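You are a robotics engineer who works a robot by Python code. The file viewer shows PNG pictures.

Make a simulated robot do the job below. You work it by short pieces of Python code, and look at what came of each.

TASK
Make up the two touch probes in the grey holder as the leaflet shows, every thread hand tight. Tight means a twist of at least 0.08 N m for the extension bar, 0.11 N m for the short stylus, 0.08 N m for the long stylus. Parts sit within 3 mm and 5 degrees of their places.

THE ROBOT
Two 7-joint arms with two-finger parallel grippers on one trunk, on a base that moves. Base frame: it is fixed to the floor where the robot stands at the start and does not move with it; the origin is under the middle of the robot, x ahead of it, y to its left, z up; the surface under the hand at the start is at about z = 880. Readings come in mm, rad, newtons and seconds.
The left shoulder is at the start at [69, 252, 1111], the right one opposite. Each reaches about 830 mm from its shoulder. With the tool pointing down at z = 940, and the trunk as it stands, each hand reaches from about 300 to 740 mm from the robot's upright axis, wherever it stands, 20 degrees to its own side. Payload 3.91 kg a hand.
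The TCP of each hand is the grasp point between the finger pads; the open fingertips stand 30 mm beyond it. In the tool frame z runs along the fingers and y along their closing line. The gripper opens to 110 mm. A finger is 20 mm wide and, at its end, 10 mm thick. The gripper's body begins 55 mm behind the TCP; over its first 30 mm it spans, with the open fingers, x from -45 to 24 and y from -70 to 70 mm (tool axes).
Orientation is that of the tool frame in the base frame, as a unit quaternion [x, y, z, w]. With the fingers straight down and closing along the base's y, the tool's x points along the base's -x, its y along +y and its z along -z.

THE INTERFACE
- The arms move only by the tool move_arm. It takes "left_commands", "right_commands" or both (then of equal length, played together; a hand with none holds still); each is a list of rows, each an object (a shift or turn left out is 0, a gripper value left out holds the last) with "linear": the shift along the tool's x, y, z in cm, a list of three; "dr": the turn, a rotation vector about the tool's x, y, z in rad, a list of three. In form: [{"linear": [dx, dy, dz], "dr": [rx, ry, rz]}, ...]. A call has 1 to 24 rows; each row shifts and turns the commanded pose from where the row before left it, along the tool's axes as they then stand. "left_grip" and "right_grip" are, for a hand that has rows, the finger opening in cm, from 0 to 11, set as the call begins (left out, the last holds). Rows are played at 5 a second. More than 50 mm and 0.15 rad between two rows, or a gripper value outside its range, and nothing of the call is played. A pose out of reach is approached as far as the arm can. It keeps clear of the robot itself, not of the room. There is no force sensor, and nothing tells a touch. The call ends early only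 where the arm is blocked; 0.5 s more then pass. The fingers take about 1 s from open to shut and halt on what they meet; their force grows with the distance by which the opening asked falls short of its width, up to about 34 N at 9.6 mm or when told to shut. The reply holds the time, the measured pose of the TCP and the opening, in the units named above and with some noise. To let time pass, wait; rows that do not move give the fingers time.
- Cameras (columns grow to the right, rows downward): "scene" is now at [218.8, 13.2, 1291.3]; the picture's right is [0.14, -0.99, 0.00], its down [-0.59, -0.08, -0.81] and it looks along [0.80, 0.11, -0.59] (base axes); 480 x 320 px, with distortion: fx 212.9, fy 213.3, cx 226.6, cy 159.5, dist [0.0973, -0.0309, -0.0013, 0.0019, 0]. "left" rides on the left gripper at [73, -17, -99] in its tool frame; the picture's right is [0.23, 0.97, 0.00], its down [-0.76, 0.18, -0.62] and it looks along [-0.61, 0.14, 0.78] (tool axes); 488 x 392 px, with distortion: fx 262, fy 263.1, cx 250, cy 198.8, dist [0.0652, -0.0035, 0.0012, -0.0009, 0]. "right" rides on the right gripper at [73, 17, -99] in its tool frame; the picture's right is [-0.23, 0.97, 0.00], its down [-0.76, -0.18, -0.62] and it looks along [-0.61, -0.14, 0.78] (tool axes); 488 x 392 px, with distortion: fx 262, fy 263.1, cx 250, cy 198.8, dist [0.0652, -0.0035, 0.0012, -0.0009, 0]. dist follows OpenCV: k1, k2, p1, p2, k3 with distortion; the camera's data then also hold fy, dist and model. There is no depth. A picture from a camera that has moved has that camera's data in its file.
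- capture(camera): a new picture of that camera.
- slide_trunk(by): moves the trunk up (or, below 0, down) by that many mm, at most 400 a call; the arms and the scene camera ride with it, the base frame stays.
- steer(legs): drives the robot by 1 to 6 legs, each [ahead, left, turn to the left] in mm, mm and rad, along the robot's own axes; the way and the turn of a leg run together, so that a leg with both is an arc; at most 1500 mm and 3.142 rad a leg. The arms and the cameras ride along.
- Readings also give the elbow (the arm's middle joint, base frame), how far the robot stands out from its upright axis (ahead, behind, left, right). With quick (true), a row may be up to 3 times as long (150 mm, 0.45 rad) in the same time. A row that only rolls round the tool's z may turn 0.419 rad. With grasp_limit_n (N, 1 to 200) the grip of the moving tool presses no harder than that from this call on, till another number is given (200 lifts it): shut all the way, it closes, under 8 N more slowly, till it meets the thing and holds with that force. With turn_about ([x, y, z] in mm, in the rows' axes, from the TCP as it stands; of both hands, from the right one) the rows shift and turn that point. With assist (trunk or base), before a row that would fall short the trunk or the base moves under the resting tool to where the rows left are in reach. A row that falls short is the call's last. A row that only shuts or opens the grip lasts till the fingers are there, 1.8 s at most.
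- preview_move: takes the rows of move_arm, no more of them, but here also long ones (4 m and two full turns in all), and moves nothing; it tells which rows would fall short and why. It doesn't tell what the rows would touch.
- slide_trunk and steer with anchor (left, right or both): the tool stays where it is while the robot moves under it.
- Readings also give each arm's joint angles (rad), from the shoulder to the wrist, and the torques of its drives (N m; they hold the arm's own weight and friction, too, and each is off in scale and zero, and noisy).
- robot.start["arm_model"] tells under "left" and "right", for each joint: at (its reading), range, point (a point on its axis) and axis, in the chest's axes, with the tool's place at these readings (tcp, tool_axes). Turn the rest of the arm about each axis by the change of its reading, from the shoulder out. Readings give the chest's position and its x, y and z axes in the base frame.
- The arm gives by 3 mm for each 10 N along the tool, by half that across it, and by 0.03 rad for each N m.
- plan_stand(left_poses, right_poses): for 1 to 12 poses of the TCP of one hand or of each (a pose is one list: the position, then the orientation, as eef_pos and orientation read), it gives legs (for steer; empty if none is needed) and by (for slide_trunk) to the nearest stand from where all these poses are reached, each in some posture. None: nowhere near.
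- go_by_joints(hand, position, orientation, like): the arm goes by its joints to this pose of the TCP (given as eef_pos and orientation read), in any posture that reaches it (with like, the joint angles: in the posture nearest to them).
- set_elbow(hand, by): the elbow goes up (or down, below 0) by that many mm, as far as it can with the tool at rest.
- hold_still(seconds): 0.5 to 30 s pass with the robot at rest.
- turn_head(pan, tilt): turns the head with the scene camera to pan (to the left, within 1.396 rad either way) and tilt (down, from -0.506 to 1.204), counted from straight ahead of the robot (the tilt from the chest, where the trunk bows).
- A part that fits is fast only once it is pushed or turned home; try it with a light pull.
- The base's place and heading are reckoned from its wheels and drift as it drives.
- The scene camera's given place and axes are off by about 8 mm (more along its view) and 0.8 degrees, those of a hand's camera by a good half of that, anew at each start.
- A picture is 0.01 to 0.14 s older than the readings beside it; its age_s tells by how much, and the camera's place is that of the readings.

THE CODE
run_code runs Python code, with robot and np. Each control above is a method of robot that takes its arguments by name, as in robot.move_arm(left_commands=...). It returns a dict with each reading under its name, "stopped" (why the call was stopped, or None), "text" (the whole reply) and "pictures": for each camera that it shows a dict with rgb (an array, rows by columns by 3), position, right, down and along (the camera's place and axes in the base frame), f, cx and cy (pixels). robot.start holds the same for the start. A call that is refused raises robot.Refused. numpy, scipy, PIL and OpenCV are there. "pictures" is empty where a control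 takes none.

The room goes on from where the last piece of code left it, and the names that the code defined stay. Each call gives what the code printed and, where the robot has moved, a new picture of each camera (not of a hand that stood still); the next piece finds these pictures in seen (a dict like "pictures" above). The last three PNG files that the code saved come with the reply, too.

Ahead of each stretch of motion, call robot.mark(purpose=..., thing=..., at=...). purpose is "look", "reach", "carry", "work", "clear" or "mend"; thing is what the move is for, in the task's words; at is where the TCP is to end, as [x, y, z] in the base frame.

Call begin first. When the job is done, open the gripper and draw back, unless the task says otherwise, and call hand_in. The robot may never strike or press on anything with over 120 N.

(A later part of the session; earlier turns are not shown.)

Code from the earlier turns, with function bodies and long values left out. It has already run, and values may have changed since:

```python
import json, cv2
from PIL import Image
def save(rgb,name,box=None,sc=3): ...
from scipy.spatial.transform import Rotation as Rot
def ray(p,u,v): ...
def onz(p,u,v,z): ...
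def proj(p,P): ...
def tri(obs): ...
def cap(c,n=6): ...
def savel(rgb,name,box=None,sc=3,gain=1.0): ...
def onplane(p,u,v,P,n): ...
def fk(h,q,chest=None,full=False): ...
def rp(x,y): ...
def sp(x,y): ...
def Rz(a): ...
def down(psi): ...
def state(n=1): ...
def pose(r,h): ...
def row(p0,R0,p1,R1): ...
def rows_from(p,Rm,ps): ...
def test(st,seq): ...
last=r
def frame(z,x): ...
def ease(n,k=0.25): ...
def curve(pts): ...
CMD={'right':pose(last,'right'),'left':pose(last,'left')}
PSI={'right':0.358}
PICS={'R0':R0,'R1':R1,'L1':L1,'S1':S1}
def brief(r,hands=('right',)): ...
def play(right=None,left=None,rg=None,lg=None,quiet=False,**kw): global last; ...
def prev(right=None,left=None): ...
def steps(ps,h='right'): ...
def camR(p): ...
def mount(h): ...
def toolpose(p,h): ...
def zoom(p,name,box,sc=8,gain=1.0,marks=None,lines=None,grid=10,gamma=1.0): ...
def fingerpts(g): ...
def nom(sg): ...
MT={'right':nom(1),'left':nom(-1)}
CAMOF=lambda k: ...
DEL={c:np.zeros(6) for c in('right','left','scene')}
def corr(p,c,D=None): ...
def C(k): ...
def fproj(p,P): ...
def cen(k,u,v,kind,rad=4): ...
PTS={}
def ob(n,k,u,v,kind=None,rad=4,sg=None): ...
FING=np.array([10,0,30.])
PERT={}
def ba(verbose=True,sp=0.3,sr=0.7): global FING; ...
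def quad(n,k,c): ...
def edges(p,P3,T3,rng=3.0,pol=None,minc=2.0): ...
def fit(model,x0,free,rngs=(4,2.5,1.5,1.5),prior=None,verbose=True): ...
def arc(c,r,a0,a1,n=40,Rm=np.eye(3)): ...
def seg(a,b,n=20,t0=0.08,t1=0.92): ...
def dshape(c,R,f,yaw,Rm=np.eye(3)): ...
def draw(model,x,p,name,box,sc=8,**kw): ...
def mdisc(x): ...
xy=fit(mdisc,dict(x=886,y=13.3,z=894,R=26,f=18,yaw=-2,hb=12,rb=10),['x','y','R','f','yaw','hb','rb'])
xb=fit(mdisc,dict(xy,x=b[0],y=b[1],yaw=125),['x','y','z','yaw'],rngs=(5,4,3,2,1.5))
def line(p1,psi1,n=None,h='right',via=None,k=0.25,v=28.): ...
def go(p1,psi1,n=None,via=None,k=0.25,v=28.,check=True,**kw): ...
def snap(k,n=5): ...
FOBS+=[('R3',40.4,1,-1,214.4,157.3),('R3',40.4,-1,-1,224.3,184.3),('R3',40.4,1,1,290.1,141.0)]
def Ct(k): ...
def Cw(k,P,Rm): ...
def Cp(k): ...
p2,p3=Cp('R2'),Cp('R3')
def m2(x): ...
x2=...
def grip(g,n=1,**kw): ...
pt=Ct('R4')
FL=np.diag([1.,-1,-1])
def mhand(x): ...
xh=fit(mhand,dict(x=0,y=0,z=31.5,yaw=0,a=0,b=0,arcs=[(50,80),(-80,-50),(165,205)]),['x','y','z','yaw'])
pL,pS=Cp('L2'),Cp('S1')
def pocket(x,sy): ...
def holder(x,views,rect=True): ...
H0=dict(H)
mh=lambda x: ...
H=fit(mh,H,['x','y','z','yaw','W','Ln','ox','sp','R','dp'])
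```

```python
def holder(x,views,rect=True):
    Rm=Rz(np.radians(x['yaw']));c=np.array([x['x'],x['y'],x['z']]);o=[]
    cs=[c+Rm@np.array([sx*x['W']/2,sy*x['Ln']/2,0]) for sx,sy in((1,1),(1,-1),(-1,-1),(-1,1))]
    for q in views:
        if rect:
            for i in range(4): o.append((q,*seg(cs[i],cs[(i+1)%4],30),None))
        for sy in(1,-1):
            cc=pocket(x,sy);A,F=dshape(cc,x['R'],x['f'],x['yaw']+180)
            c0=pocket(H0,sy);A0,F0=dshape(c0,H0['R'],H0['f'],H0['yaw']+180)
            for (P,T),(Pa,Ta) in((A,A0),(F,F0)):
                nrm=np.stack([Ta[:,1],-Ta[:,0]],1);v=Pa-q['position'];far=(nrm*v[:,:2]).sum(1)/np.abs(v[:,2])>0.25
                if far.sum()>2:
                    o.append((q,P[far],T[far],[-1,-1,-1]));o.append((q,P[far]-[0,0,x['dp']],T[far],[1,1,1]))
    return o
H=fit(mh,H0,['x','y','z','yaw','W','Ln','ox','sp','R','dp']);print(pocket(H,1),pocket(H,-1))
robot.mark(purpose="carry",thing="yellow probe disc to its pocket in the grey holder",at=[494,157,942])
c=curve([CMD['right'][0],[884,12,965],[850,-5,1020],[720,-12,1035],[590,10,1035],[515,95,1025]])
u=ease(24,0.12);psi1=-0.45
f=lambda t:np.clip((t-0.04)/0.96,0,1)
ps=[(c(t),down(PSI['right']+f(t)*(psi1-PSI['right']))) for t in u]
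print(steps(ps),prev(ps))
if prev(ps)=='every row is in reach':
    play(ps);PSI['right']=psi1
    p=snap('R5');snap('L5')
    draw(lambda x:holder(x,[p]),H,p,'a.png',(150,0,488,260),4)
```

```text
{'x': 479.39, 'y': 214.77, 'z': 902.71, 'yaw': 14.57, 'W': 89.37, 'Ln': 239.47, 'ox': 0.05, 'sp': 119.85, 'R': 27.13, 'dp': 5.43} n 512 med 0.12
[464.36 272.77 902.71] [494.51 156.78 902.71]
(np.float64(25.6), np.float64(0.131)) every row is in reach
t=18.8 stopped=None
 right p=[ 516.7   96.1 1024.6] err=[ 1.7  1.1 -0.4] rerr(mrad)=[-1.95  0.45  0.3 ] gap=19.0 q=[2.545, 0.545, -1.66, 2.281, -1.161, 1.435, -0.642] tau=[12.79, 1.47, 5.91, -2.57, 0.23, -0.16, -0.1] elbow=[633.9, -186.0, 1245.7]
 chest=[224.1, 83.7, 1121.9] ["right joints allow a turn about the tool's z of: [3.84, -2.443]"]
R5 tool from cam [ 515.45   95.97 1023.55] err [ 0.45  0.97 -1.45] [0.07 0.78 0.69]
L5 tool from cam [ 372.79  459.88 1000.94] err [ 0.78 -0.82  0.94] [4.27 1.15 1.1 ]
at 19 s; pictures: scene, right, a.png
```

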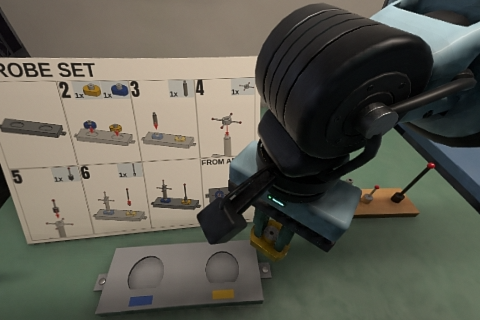

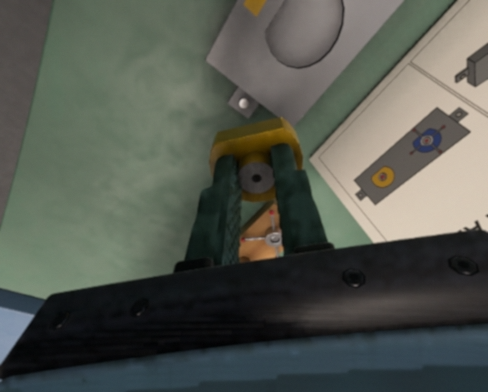

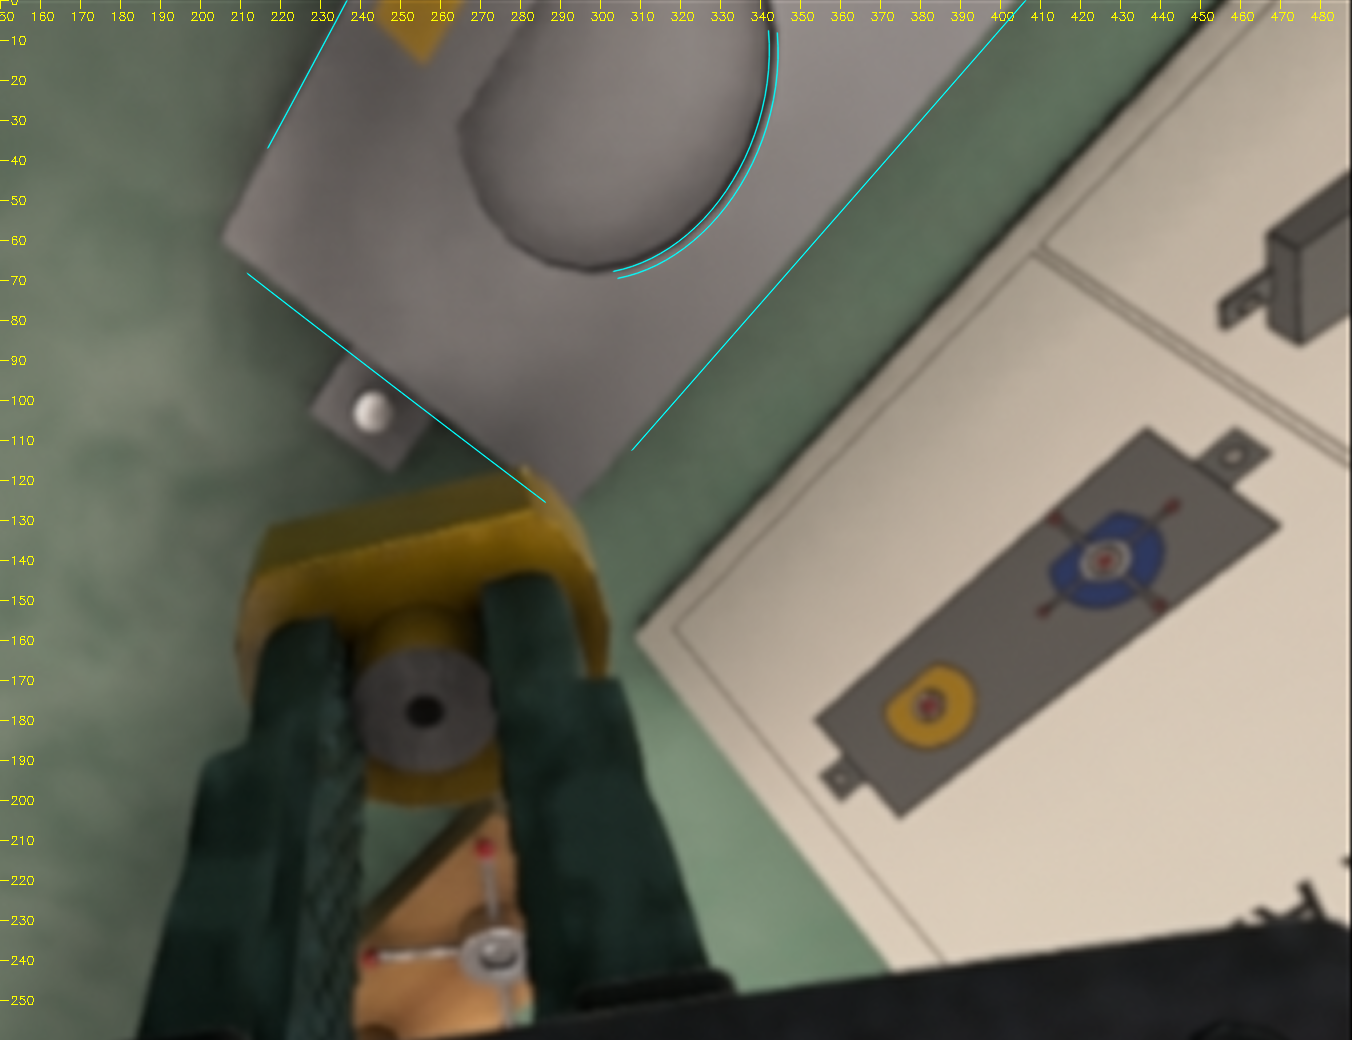

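```python
ob('hFR','R5',205,60.3);ob('leafBR','R5',308.3,159,sg=.8);ob('ly1','R5',255.5,16.5,sg=.7);print(ob('s4','R5',271,211.7,'red'),ob('s3','R5',242.5,239.3,'red'))
ba(False,0.6,2.5);print(DEL['right'],PERT['R5'],toolpose(PICS['L2'],'left')[0])
H=fit(lambda x:holder(x,[Cp('L2'),Cp('S1')]),H,['x','y','z','yaw']);print(pocket(H,-1))
psi=np.radians(H['yaw']-xh['yaw']);tp=pocket(H,-1)-down(psi)@np.array([xh['x'],xh['y'],0]);tp[2]=956;print(tp,psi)
go(tp,psi,n=9,via=[tp+[4,-12,25]])
p=snap('R6');pl_=snap('L6')
draw(lambda x:holder(x,[p]),H,p,'a.png',(130,40,488,260),4,gamma=0.7)
draw(lambda x:holder(x,[pl_]),H,pl_,'b.png',(200,0,340,130),8)
```

```text
[270.97 212.1 ] [242.2  239.42]
[-2.98 -2.14  0.01  2.38  0.39  2.3 ] [-0.01  0.27 -0.11 -1.32  0.45 -0.42] [ 371.29  459.1  1001.76]
{'x': 479.14, 'y': 215.48, 'z': 901.46, 'yaw': 14.45} n 512 med 0.25
[494.14 157.47 901.46]
[492.29 157.03 956.  ] 0.2424821748762248
t=21.1 stopped=None
 right p=[492.4 158.  955.8] err=[ 0.11  0.97 -0.2 ] rerr(mrad)=[-1.99 -0.24 -3.94] gap=19.0 q=[2.351, 0.307, -1.7, 2.194, -1.377, 1.384, -1.171] tau=[14.1, 2.61, 6.52, -1.37, 0.18, -0.13, -0.08] elbow=[652.3, -104.3, 1194.8]
 chest=[224.2, 84.3, 1121.1] ["right joints allow a turn about the tool's z of: [4.363, -1.745]"]
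R6 tool from cam [492.11 158.69 955.33] err [-0.19  1.66 -0.67] [-0.82  0.91 -1.78]
L6 tool from cam [ 372.68  459.86 1000.85] err [ 0.67 -0.84  0.85] [4.05 1.38 1.28]
at 21 s; pictures: scene, right, a.png, b.png
```

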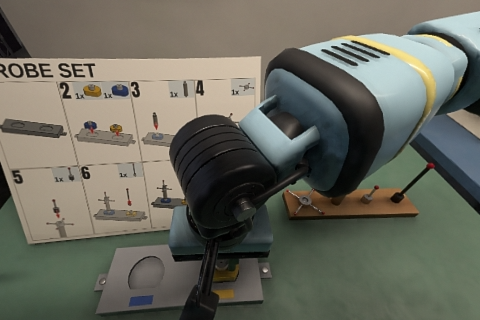

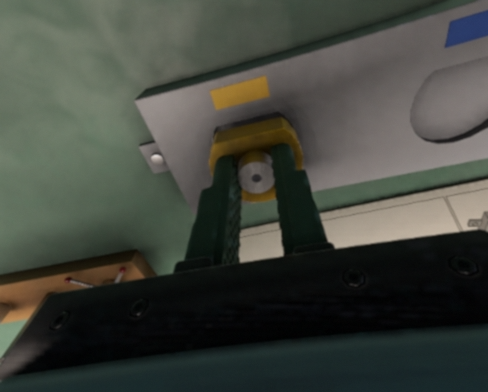

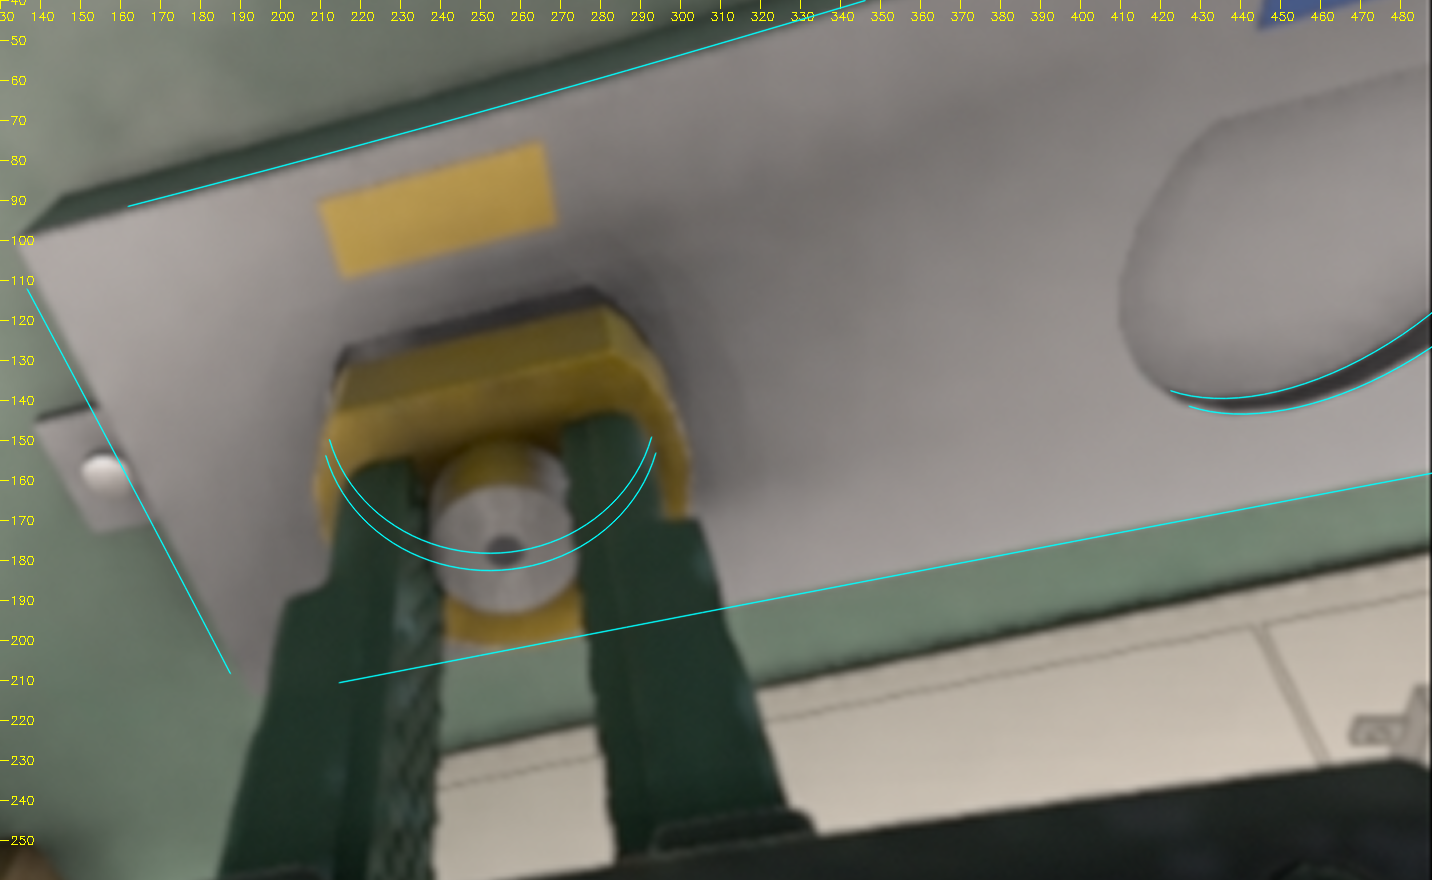

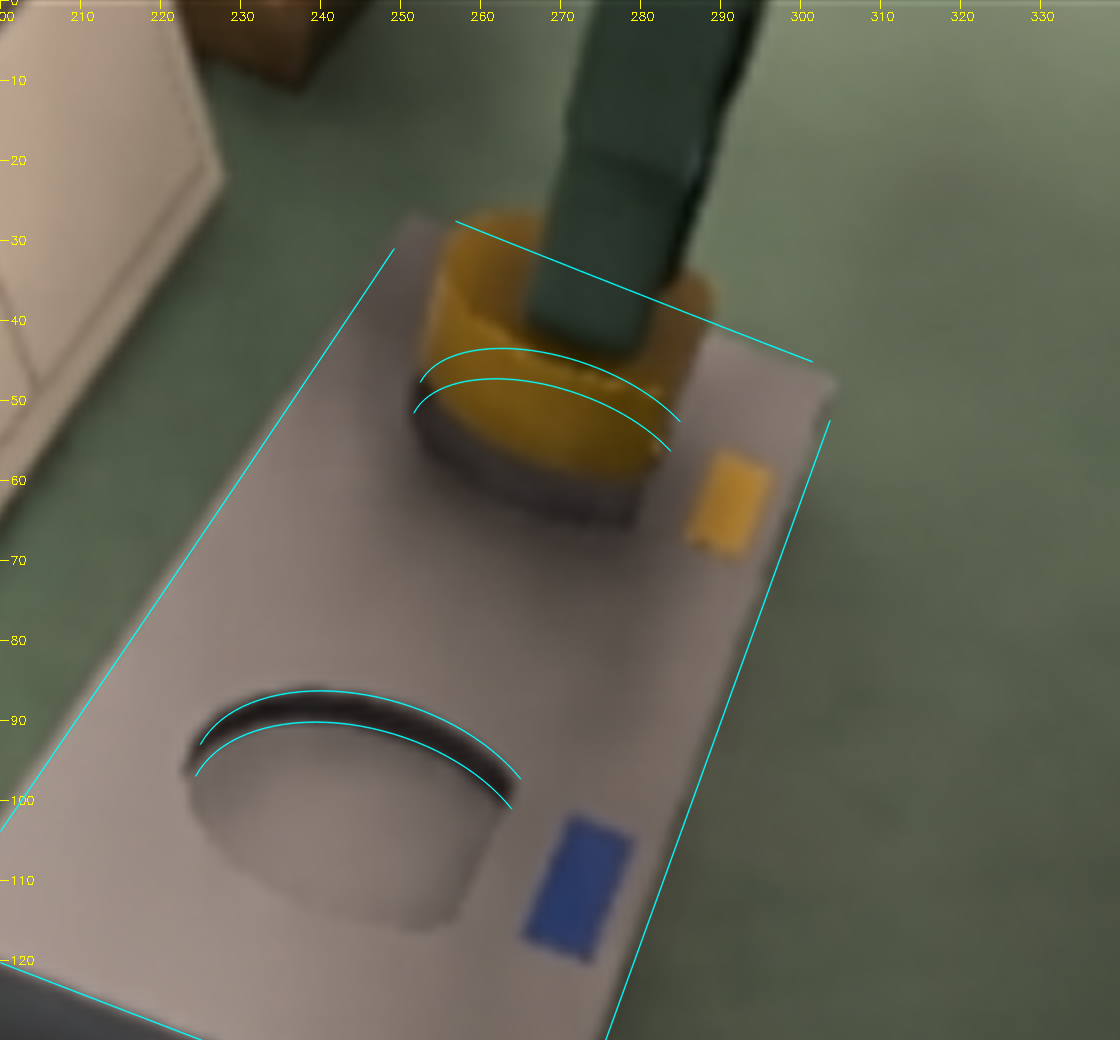

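```python
import itertools
def toolmask(h,gap,extra=(),dil=3):
    q=Ct('R6' if h=='right' else 'L2');m=np.zeros((392,488),np.uint8)
    def hull(P): cv2.fillConvexPoly(m,cv2.convexHull(np.round(np.clip(fproj(q,np.array(P,float)),-2000,2000)).astype(np.int32)),1)
    for sy in(-1,1):
        hull(list(itertools.product((-10,10),(sy*gap/2,sy*(gap/2+11)),(30,-50))));hull(list(itertools.product((-11,11),(sy*gap/2,sy*(gap/2+17)),(8,-45))))
    for e in extra: hull(e)
    poly=[(0,330),(30,290),(488,222),(488,392),(0,392)] if h=='right' else [(0,228),(488,296),(488,392),(0,392)]
    cv2.fillPoly(m,[np.array(poly,np.int32)],1)
    return cv2.dilate(m,np.ones((2*dil+1,2*dil+1),np.uint8))
def cyl(c,r,z0,z1): return np.vstack([arc([c[0],c[1],z],r,0,350,36)[0] for z in(z0,z1)])
_edges=edges
def edges(p,P3,T3,rng=3.0,pol=None,minc=2.0):
    uv,n,ok=_edges(p,P3,T3,rng,pol,minc)
    z=(P3-p['position'])@p['along'];ok&=z>20
    r2=(((P3-p['position'])@p['right'])**2+((P3-p['position'])@p['down'])**2)/z**2;ok&=r2<2.5
    if 'mask' in p:
        u0=fproj(p,P3);i=np.clip(np.round(u0).astype(int),0,[p['mask'].shape[1]-1,p['mask'].shape[0]-1]);ok&=p['mask'][i[:,1],i[:,0]]==0
    return uv,n,ok
def hmodel(x,q,q0,pockets=(1,-1),nearrim=True):
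    Rm=Rz(np.radians(x['yaw']));c=np.array([x['x'],x['y'],x['z']]);o=[]
    def rect(cx,cy,w,l,n,pol):
        cs=[c+Rm@np.array([cx+sx*w/2,cy+sy*l/2,0]) for sx,sy in((1,1),(1,-1),(-1,-1),(-1,1))]
        for i in range(4): o.append((q,*seg(cs[i],cs[(i+1)%4],n[i%2],0.05 if n[0]>20 else .15,0.95 if n[0]>20 else .85),pol))
    rect(0,0,x['W'],x['Ln'],(60,30),None)
    for sy in(1,-1): rect(x['lx'],sy*x['sp']/2,x['lw'],x['ll'],(12,5),None)
    for sy in pockets:
        A,F=dshape(pocket(x,sy),x['R'],x['f'],x['yaw']+180);A0,F0=dshape(pocket(H0,sy),H0['R'],H0['f'],H0['yaw']+180)
        for (P,T),(Pa,Ta) in((A,A0),(F,F0)):
            nrm=np.stack([Ta[:,1],-Ta[:,0]],1);v=Pa-q0['position'];sc=(nrm*v[:,:2]).sum(1)/np.abs(v[:,2]);far=sc>0.4;near=sc<-0.05
            if far.sum()>2: o.append((q,P[far],T[far],[-1,-1,-1]));o.append((q,P[far]-[0,0,x['dp']],T[far],[1,1,1]))
            if nearrim and near.sum()>2: o.append((q,P[near],T[near],[-1,-1,-1]))
    return o
def camx(k,x,t='',mask=None):
    h=CAMOF(k)
    if h=='scene': q=C(k);q['position']=q['position']+[x['px'+t],x['py'+t],x['pz'+t]];q['right'],q['down'],q['along']=(Rot.from_rotvec(np.array([x['ra'+t],x['rb'+t],x['rc'+t]])/1000).as_matrix()@camR(q)).T
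    else:
        P,Rt=toolpose(PICS[k],h);q=Cw(k,P+[x['px'+t],x['py'+t],x['pz'+t]],Rot.from_rotvec(np.array([x['ra'+t],x['rb'+t],x['rc'+t]])/1000).as_matrix()@Rt)
    if mask is not None:q['mask']=mask
    return q
PK=['px','py','pz','ra','rb','rc']
dm=toolmask('right',19,[cyl([xh['x'],0],28,31,46)]);lm=toolmask('left',110)
views={'R5':dm,'R6':dm,'L2':lm,'S1':None};V0={k:C(k) for k in views}
x0=dict(H,lx=-35,lw=11,ll=32);pri={}
for k in views:
    for j,nm in enumerate(PK): x0[nm+k]=0.;pri[nm+k]=(0,(0.7 if j<3 else 2.5)*(1 if k[0]=='R' else 3)*0.4)
def mall(x): return sum([hmodel(x,camx(k,x,k,m),V0[k]) for k,m in views.items()],[])
HA=fit(mall,x0,['x','y','z','yaw','W','Ln','ox','sp','R','f','dp','lx','lw','ll']+list(pri),prior=pri,rngs=(3,2,1.5,1.2))
q=camx('R6',HA,'R6',dm);zoom(q,'a.png',(130,0,488,260),4,gamma=0.7,lines=[fproj(q,P) for _,P,T,_ in hmodel(HA,q,V0['R6'])])
pt=Ct('R6');xh6=fit(mhand,xh,['x','y','z','yaw'])
P,Rt=toolpose(PICS['R6'],'right');P=P+[HA[k+'R6'] for k in PK[:3]];Rt=Rot.from_rotvec(np.array([HA[k+'R6'] for k in PK[3:]])/1000).as_matrix()@Rt
print('disc top centre',P+Rt@[xh6['x'],xh6['y'],xh6['z']],'pocket',pocket(HA,-1),'yaw',np.degrees(np.arctan2(*(Rt@FL@Rz(np.radians(xh6['yaw']))[:,0])[[1,0]]))+180,HA['yaw'],'tool',P)
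```

```text
{'x': 479.1, 'y': 215.23, 'z': 900.31, 'yaw': 14.54, 'W': 89.1, 'Ln': 238.45, 'ox': 0.01, 'sp': 119.6, 'R': 27.02, 'f': 19.36, 'dp': 5.31, 'lx': -34.21, 'lw': 10.86, 'll': 31.73, 'pxR5': 0.14, 'pyR5': 0.08, 'pzR5': 0.29, 'raR5': 0.07, 'rbR5': -0.08, 'rcR5': 0.15, 'pxR6': -0.38, 'pyR6': -0.89, 'pzR6': -0.1, 'raR6': -1.04, 'rbR6': -0.18, 'rcR6': 0.13, 'pxL2': 0.45, 'pyL2': -0.08, 'pzL2': -3.02, 'raL2': -5.13, 'rbL2': -0.76, 'rcL2': -0.58, 'pxS1': -0.14, 'pyS1': 5.48, 'pzS1': -2.37, 'raS1': -11.93, 'rbS1': -0.89, 'rcS1': -3.58} n 1184 med 0.08
{'x': -2.0, 'y': -0.14, 'z': 31.62, 'yaw': 0.95} n 103 med 0.14
disc top centre [493.68 158.08 923.61] pocket [494.13 157.35 900.31] yaw 14.745475074888247 14.543213962739136 tool [491.72 157.8  955.23]
at 21 s; pictures: a.png
```

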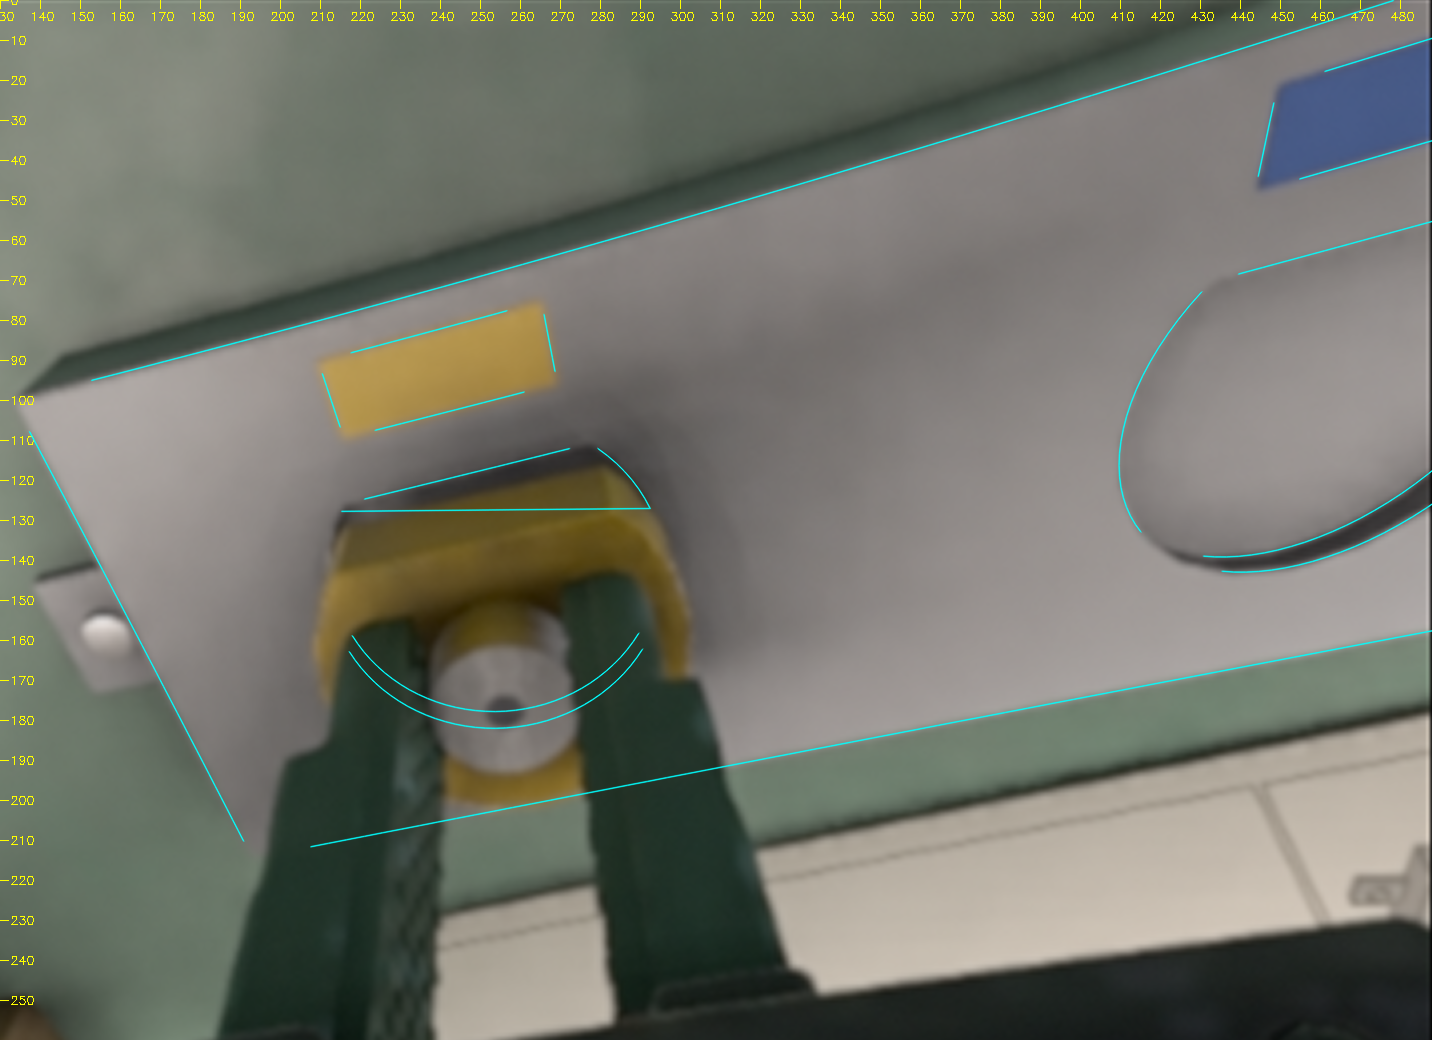

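```python
HH={k:HA[k] for k in['x','y','z','yaw','W','Ln','ox','sp','R','f','dp','lx','lw','ll']}
def locate(k,mask,pockets=(1,-1),extra=None,verbose=False,show=None):
    h=CAMOF(k);x=dict(HH);pri={}
    for j,nm in enumerate(PK): x[nm]=0.;pri[nm]=(0,(1.0 if j<3 else 2.5)*0.4)
    q0=C(k);m=lambda x:hmodel(x,camx(k,x,'',mask),q0,pockets)+(extra(camx(k,x,'',None)) if extra else [])
    x=fit(m,x,PK,prior=pri,rngs=(3,2,1.5),verbose=verbose)
    P,Rt=toolpose(PICS[k],h);P=P+[x[n] for n in PK[:3]];Rt=Rot.from_rotvec(np.array([x[n] for n in PK[3:]])/1000).as_matrix()@Rt
    print(k,'located',P,'vs cmd',P-CMD[h][0],Rot.from_matrix(Rt@CMD[h][1].T).as_rotvec()*1000)
    return P,Rt
def discreport(k,x0,sy):
    global pt
    pt=Ct(k);x=fit(mhand,x0,['x','y','z','yaw']);P,Rt=locate(k,dm,verbose=True)
    c=P+Rt@[x['x'],x['y'],x['z']];print('disc top - pocket',c-pocket(HH,sy),'yaw err',(np.degrees(np.arctan2(*(Rt@FL@Rz(np.radians(x['yaw']))[:,0])[[1,0]]))+180-HH['yaw']+180)%360-180)
    return c-pocket(HH,sy),x
go(CMD['right'][0]+[0.45,-0.73,-12.5],PSI['right']-0.003,n=4)
p=snap('R7');pl_=snap('L7')
e,xh7=discreport('R7',xh6,-1)
Image.fromarray(np.hstack([zoom(p,None,(190,85,320,210),5,gamma=0.7),zoom(pl_,None,(235,15,310,78),10,gamma=0.7)[:625]])).save('a.png')
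```

```text
t=22.1 stopped=None
 right p=[492.6 157.4 943.5] err=[-0.14  1.1   0.  ] rerr(mrad)=[-1.99 -0.24 -2.93] gap=19.0 q=[2.33, 0.307, -1.723, 2.199, -1.414, 1.372, -1.164] tau=[14.57, 1.41, 6.59, -0.53, 0.14, 0.04, -0.09] elbow=[652.1, -100.7, 1190.0]
 chest=[224.3, 84.3, 1121.1] ["right joints allow a turn about the tool's z of: [4.363, -1.745]"]
R7 tool from cam [494.36 156.2  942.67] err [ 1.62 -0.1  -0.83] [-0.85  0.38 -1.27]
L7 tool from cam [ 372.68  459.96 1000.85] err [ 0.67 -0.74  0.85] [4.04 1.46 1.38]
{'x': -1.68, 'y': 0.06, 'z': 31.11, 'yaw': 0.76} n 103 med 0.13
{'px': -1.54, 'py': 0.54, 'pz': -0.19, 'ra': -1.14, 'rb': -0.41, 'rc': 0.26} n 187 med 0.13
R7 located [492.82 156.75 942.48] vs cmd [ 0.07  0.44 -1.02] [-1.98 -0.03 -1.01]
disc top - pocket [ 0.31 -0.21 11.06] yaw err -0.12419248658972037
at 22 s; pictures: scene, right, a.png
```

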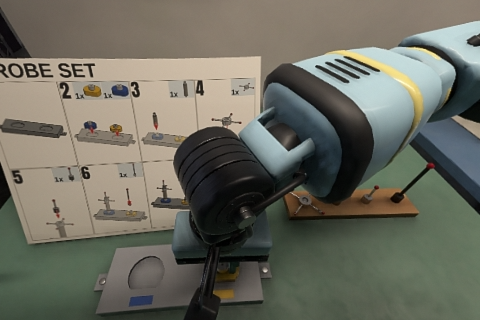

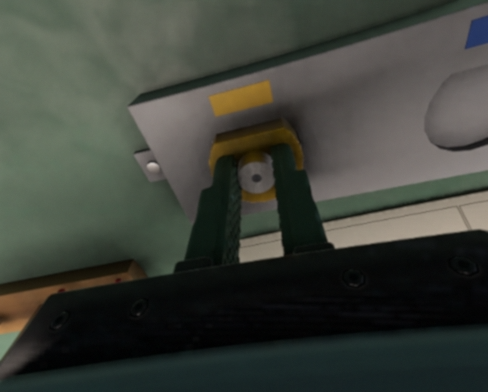

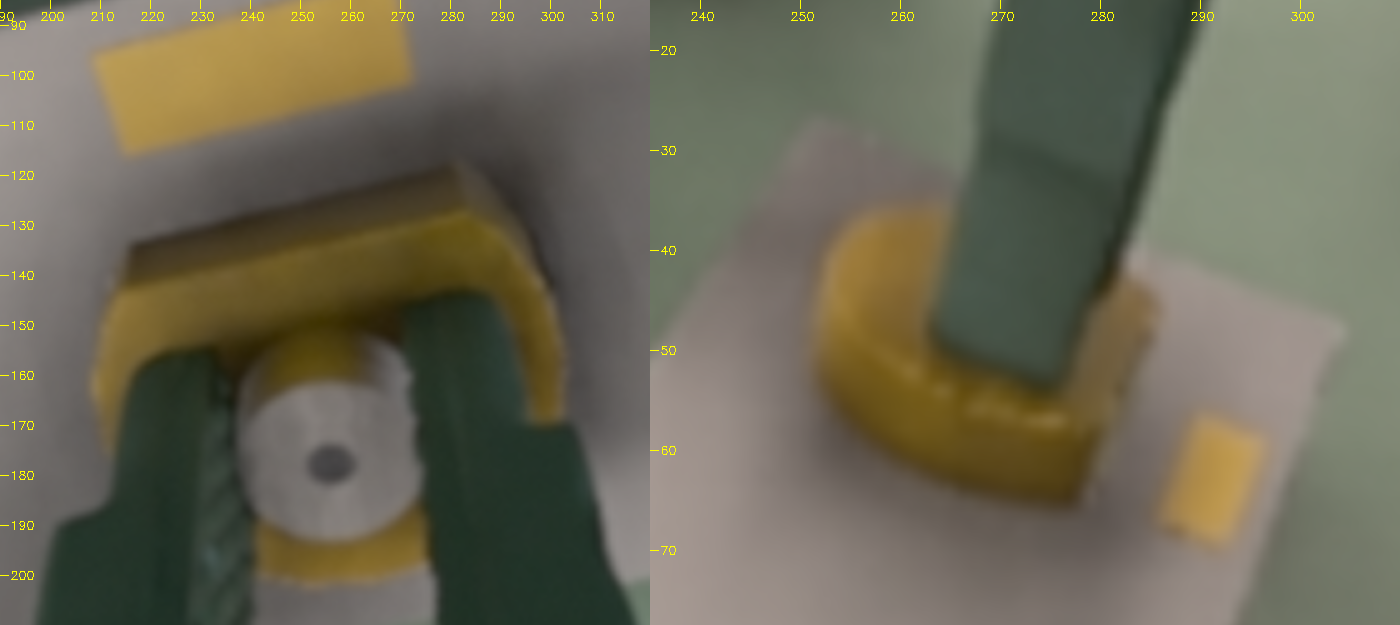

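```python
robot.mark(purpose="work",thing="press the yellow probe disc home",at=[492.7,156.3,938])
go(CMD['right'][0]+[-0.1,0.1,-8],PSI['right'],n=4)
p=snap('R8');pl_=snap('L8')
e,xh8=discreport('R8',xh7,-1)
Image.fromarray(np.hstack([zoom(p,None,(190,85,320,210),5,gamma=0.7),zoom(pl_,None,(235,15,310,78),10,gamma=0.7)[:625]])).save('a.png')
```

```text
t=23.2 stopped=None
 right p=[493.6 156.4 941.6] err=[ 0.96 -0.    6.1 ] rerr(mrad)=[ 0.24 -1.99 -2.93] gap=19.0 q=[2.342, 0.307, -1.731, 2.203, -1.41, 1.36, -1.164] tau=[9.62, 0.69, 2.15, -1.03, 0.25, -0.05, -0.19] elbow=[651.3, -102.5, 1190.9]
 chest=[224.5, 84.6, 1120.1] ["right joints allow a turn about the tool's z of: [4.363, -1.745]"]
R8 tool from cam [493.15 157.36 941.26] err [0.5  0.95 5.76] [ 1.49  0.5  -1.01]
L8 tool from cam [ 372.44  460.09 1000.31] err [ 0.42 -0.6   0.31] [4.29 2.29 1.94]
{'x': -1.75, 'y': 0.03, 'z': 31.19, 'yaw': 0.76} n 105 med 0.13
{'px': -0.39, 'py': -0.67, 'pz': -0.38, 'ra': -0.93, 'rb': -2.62, 'rc': 0.13} n 184 med 0.13
R8 located [492.75 156.69 940.88] vs cmd [0.11 0.28 5.38] [ 0.56 -2.13 -0.88]
disc top - pocket [ 0.39 -0.19  9.39] yaw err -0.11510784670664975
at 23 s; pictures: scene, a.png
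```

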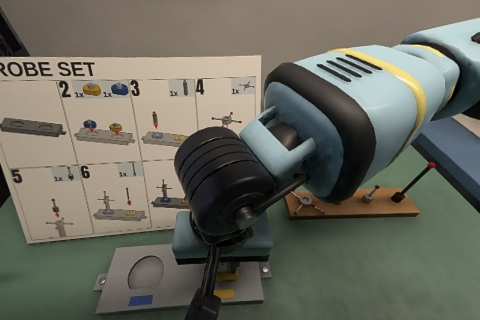

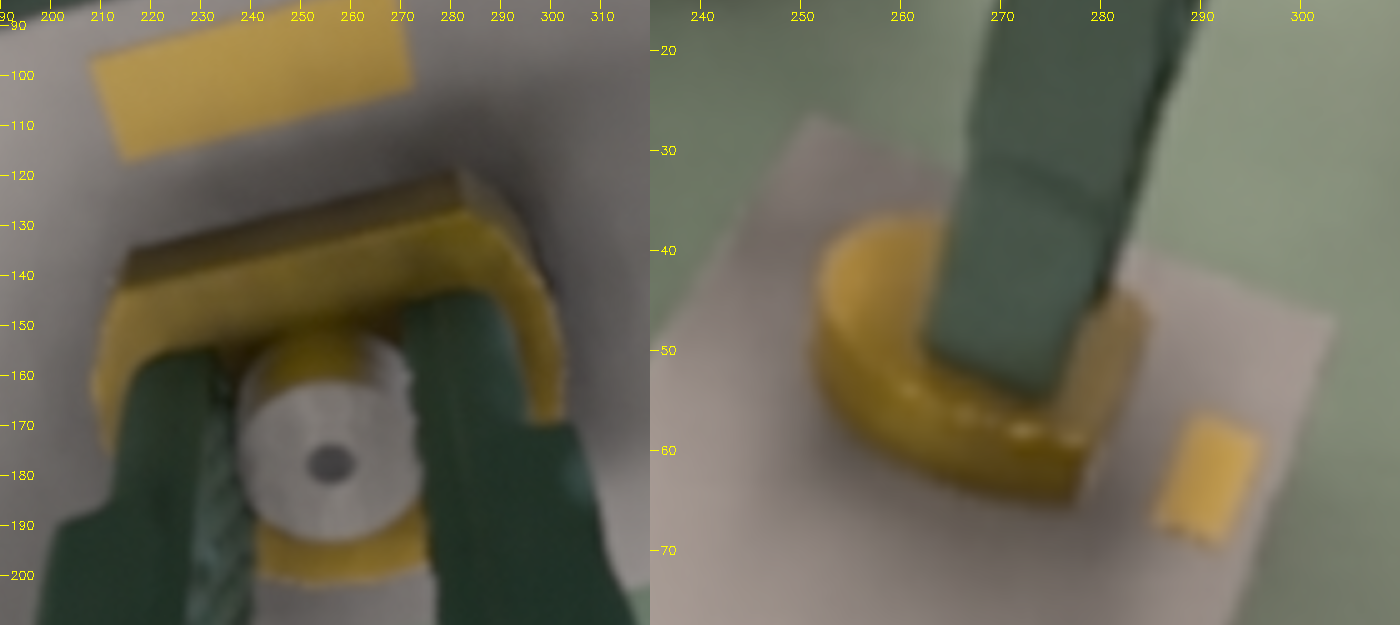

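```python
robot.mark(purpose="work",thing="light pull on the yellow probe disc",at=[492.7,156.3,943])
go(CMD['right'][0]+[0,0,8.2],PSI['right'],n=4)
p=snap('R9');pl_=snap('L9')
e,xh9=discreport('R9',xh8,-1)
```

```text
t=24.3 stopped=None
 right p=[493.9 158.  944.1] err=[1.26 1.6  0.4 ] rerr(mrad)=[-1.99 -0.24 -2.93] gap=19.0 q=[2.346, 0.305, -1.726, 2.201, -1.401, 1.365, -1.164] tau=[14.96, 1.64, 6.8, -0.73, 0.3, -0.06, -0.09] elbow=[651.2, -105.4, 1191.7]
 chest=[224.0, 84.1, 1119.6] ["right joints allow a turn about the tool's z of: [4.363, -1.745]"]
R9 tool from cam [492.55 156.67 943.46] err [-0.1   0.27 -0.24] [-1.61  0.48  0.66]
L9 tool from cam [ 373.5   459.86 1001.23] err [ 1.48 -0.83  1.23] [4.29 1.49 0.31]
{'x': -1.78, 'y': 0.02, 'z': 31.26, 'yaw': 0.72} n 101 med 0.13
{'px': -0.15, 'py': 0.09, 'pz': -0.99, 'ra': -1.42, 'rb': -0.1, 'rc': -0.94} n 186 med 0.13
R9 located [492.4  156.77 942.48] vs cmd [-0.25  0.36 -1.22] [-3.02  0.39 -0.28]
disc top - pocket [-0.01 -0.24 10.91] yaw err -0.11841216171043811
at 24 s; pictures: scene
```

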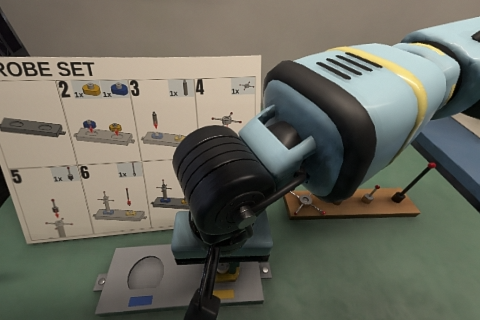

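```python
robot.mark(purpose="work",thing="press the yellow probe disc home again",at=[492.7,156.3,938])
b=CMD['right'][0].copy();Rm=CMD['right'][1]
ps=[(b+[0,0,dz],Rm) for dz in(3,6,7,6,3,0,-3,-6,-9,-12,-14,-15)]
play(ps)
p=snap('R10');pl_=snap('L10')
e,xh10=discreport('R10',xh8,-1)
```

```text
t=26.9 stopped=None
 right p=[492.7 156.4 940.5] err=[ 0.06 -0.   11.8 ] rerr(mrad)=[ 0.24 -1.99 -2.93] gap=19.0 q=[2.335, 0.305, -1.726, 2.197, -1.414, 1.367, -1.164] tau=[5.7, -0.29, -1.47, 0.06, -0.18, -0.84, -0.06] elbow=[649.2, -100.3, 1190.0]
 chest=[223.6, 83.9, 1120.2] ["right joints allow a turn about the tool's z of: [4.363, -1.745]"]
R10 tool from cam [492.35 156.29 941.56] err [-0.29 -0.12 12.86] [ 0.33  0.48 -1.71]
L10 tool from cam [ 370.92  459.57 1000.97] err [-1.09 -1.12  0.97] [5.18 1.04 1.4 ]
{'x': -1.65, 'y': 0.03, 'z': 30.98, 'yaw': 0.62} n 104 med 0.14
{'px': -0.04, 'py': 0.45, 'pz': -0.77, 'ra': -0.58, 'rb': -2.08, 'rc': 0.89} n 185 med 0.13
R10 located [492.31 156.74 940.8 ] vs cmd [-0.34  0.33 12.1 ] [-0.25 -1.6  -0.82]
disc top - pocket [-0.17 -0.19  9.51] yaw err -0.2491948555564818
at 27 s; pictures: scene
```

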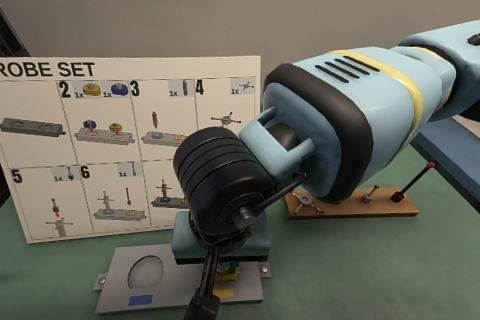

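```python
robot.mark(purpose="work",thing="light pull on the yellow probe disc",at=[492.7,156.3,943])
go(b+[0,0,-0.4],PSI['right'],n=4)
p=snap('R11');pl_=snap('L11')
e,xh11=discreport('R11',xh8,-1)
```

```text
t=27.9 stopped=None
 right p=[493.9 156.4 943.9] err=[ 1.26 -0.    0.6 ] rerr(mrad)=[ 1.99  0.24 -2.93] gap=19.0 q=[2.337, 0.311, -1.721, 2.204, -1.408, 1.37, -1.162] tau=[14.41, 2.09, 6.72, -0.48, 0.41, 0.26, -0.18] elbow=[653.2, -102.8, 1187.4]
 chest=[225.6, 84.5, 1119.9] ["right joints allow a turn about the tool's z of: [4.363, -1.745]"]
R11 tool from cam [493.53 156.72 942.35] err [ 0.89  0.32 -0.95] [ 0.92  0.66 -0.68]
L11 tool from cam [ 373.47  459.94 1001.07] err [ 1.46 -0.76  1.07] [ 2.11  2.4  -0.16]
{'x': -1.61, 'y': 0.06, 'z': 30.94, 'yaw': 0.69} n 102 med 0.13
{'px': -0.88, 'py': -0.21, 'pz': -0.02, 'ra': -0.23, 'rb': 0.09, 'rc': -0.07} n 186 med 0.13
R11 located [492.65 156.51 942.33] vs cmd [ 0.01  0.11 -0.97] [ 0.7   0.75 -0.75]
disc top - pocket [ 0.06 -0.38 11.08] yaw err -0.1754088935784921
at 28 s; pictures: scene
```

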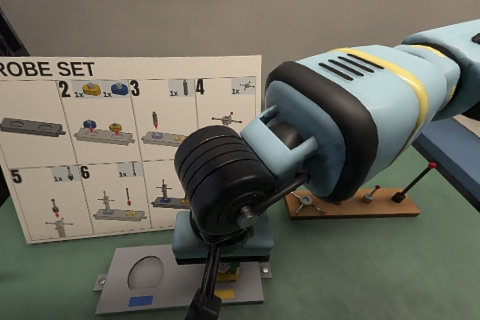

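```python
zoom(PICS['S1'],'a.png',(190,45,270,230),6)
zoom(PICS['R1'],'b.png',(225,40,340,270),5)
sc_=cap('scene',3);PICS['S11']=sc_;q=C('S11');r=last
tcp,Rt,pts=fk('right',r['right_joint angles'],(r['chest position'],r['chest axes']));print(tcp,np.array(pts))
el,wr=pts[3],pts[5];ax=(wr-el)/np.linalg.norm(wr-el);ln=[]
for t,rad in((0,45),(60,40),(90,50),(120,50),(160,55),(200,55)):
    c=wr-ax*t;e1=np.cross(ax,[0,0,1]);e1/=np.linalg.norm(e1);Rm=np.stack([e1,np.cross(ax,e1),ax],1);ln.append(fproj(q,arc(c,rad,0,360,40,Rm)[0]))
zoom(q,'c.png',(140,0,480,320),3,lines=ln,marks=fproj(q,np.array([wr,el,pts[4],pts[6]])))
print(onz(Cp('R2'),85.5,187,881),onz(Cp('R2'),139.5,164.5,881))
```

```text
[493.91 155.49 943.21] [[ 305.7   -79.86 1110.23]
 [ 330.21 -145.43 1110.25]
 [ 426.92 -141.86 1134.62]
 [ 652.09 -103.63 1189.61]
 [ 617.25   -8.09 1174.81]
 [ 494.18  155.56 1133.26]
 [ 494.09  155.46 1078.21]]
[747.5  236.04 881.  ] [783.16 158.15 881.  ]
at 28 s; pictures: a.png, b.png, c.png
```

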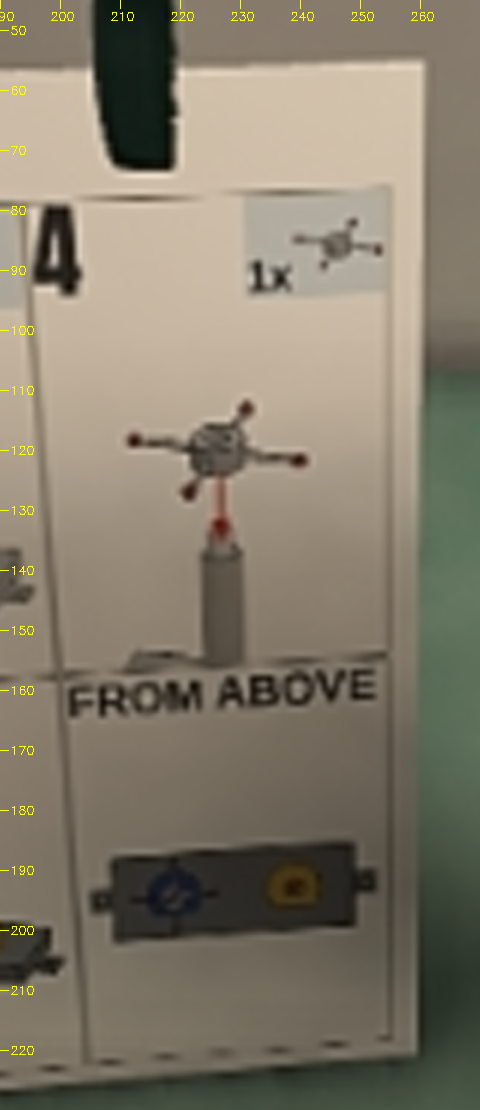

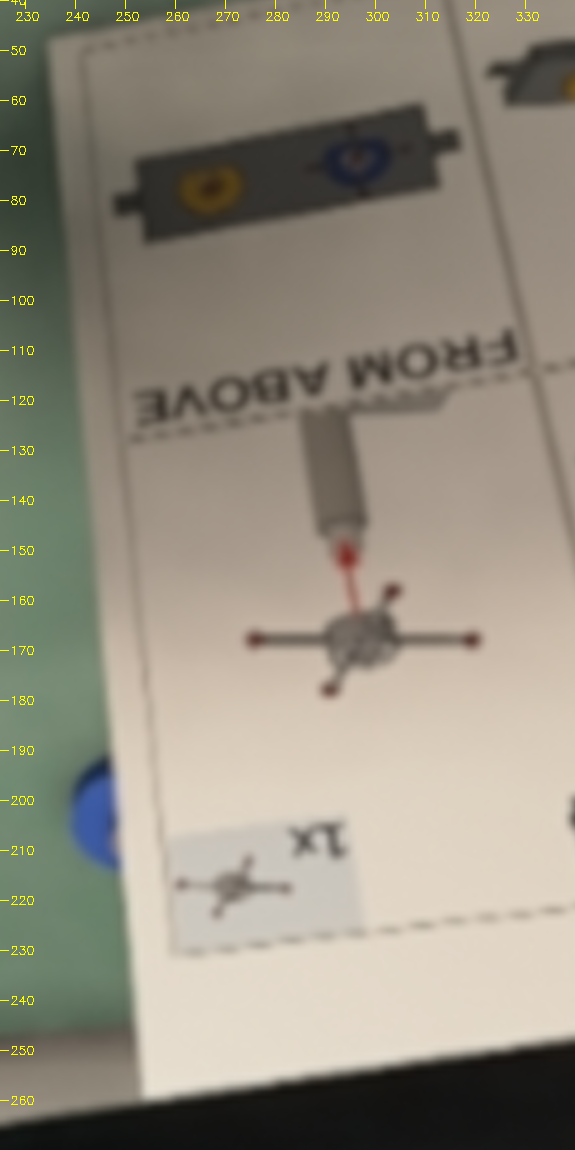

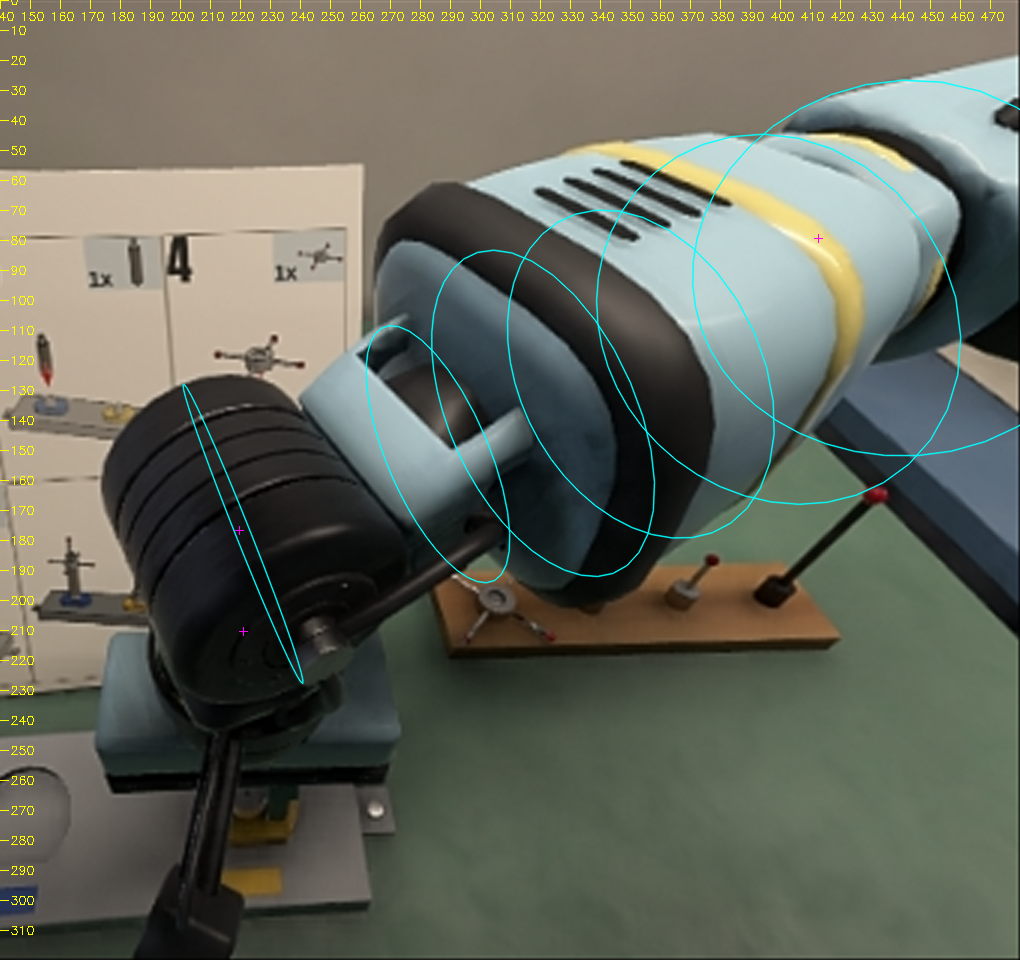

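```python
for n,a,b in[('lfA',(255,76.3),(259.3,231)),('lfB',(212.3,118.5),(319.5,168)),('lfC',(239.8,121.8),(275.8,168)),('lfD',(200.3,157.7),(331.8,114.3))]:
    ob(n,'S1',*a);ob(n,'R1',*b)
ba(False,0.8,2.0)
Q=np.array([PTS[n] for n in('lfA','lfB','lfC','lfD','leafBR')]);print(Q)
nL=np.linalg.svd(Q-Q.mean(0))[2][2];print(nL)
LC=onplane(Cp('S1'),261,55.2,Q.mean(0),nL);LC2=onplane(Cp('S1'),20,57,Q.mean(0),nL);LB=PTS['leafBR'];print(LC,LC2)
LE=np.vstack([np.linspace(LB,LC,60),np.linspace(LC,LC2,80)])
def segd(a,b,P):
    t=np.clip((P-a)@(b-a)/((b-a)@(b-a)),0,1);return np.linalg.norm(a+t[:,None]*(b-a)-P,axis=1).min()
SH=np.array([330.2,-145.4,1110.])
def tilted(psi,tilt): return down(psi)@Rot.from_rotvec([0,tilt,0]).as_matrix()
def clear(tip,Rm):
    tcp=tip-30*Rm[:,2];wr=tcp-190*Rm[:,2];d=np.linalg.norm(wr-SH);o=[]
    if d>641: return d,None
    ax=(wr-SH)/d;a=(334**2-309**2+d*d)/2/d;hh=np.sqrt(334**2-a*a);e1=np.cross(ax,[0,0,1]);e1/=np.linalg.norm(e1);e2=np.cross(e1,ax)
    for sw in(20,45,70):
        el=SH+a*ax+hh*(np.cos(np.radians(sw))*e1+np.sin(np.radians(sw))*e2);o.append(round(segd(wr,el,LE)))
    return round(d),o,'cam',round(np.linalg.norm(LE-(tcp+Rm@[85,20,-110]),axis=1).min())
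tipB=np.array([873.7,163.3,896])
for psi in(-0.7,-1.2,-1.57,-1.9):
    for tl in(0,0.2,0.3,0.4): print(psi,tl,(tilted(psi,tl)[:,2]).round(2),clear(tipB,tilted(psi,tl)))
```

```text
[[ 722.02  149.09 1120.47]
 [ 671.9   210.55 1065.44]
 [ 682.04  164.21 1058.15]
 [ 632.27  225.81 1006.95]
 [ 598.3   103.42  885.47]]
[-0.83 -0.25  0.49]
[ 739.06  144.35 1146.17] [ 639.99  475.9  1148.3 ]
-0.7 0 [ 0.  0. -1.] (625, [81, 72, 61], 'cam', 152)
-0.7 0.2 [-0.15  0.13 -0.98] (np.float64(641.5249295550669), None)
-0.7 0.3 [-0.23  0.19 -0.96] (np.float64(650.4787045719365), None)
-0.7 0.4 [-0.3   0.25 -0.92] (np.float64(659.7787162411031), None)
-1.2 0 [ 0.  0. -1.] (625, [81, 72, 61], 'cam', 184)
-1.2 0.2 [-0.07  0.19 -0.98] (620, [117, 109, 97], 'cam', 178)
-1.2 0.3 [-0.11  0.28 -0.96] (619, [135, 127, 114], 'cam', 177)
-1.2 0.4 [-0.14  0.36 -0.92] (619, [153, 144, 131], 'cam', 176)
-1.57 0 [ 0.  0. -1.] (625, [81, 72, 61], 'cam', 209)
-1.57 0.2 [-0.    0.2  -0.98] (605, [116, 108, 95], 'cam', 195)
-1.57 0.3 [-0.    0.3  -0.96] (596, [133, 124, 111], 'cam', 189)
-1.57 0.4 [-0.    0.39 -0.92] (588, [149, 141, 128], 'cam', 183)
-1.9 0 [ 0.  0. -1.] (625, [81, 72, 61], 'cam', 229)
-1.9 0.2 [ 0.06  0.19 -0.98] (593, [109, 101, 88], 'cam', 207)
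-1.9 0.3 [ 0.1   0.28 -0.96] (578, [120, 113, 101], 'cam', 196)
-1.9 0.4 [ 0.13  0.37 -0.92] (564, [130, 125, 113], 'cam', 187)
at 28 s; pictures: none, as the robot has not moved
```

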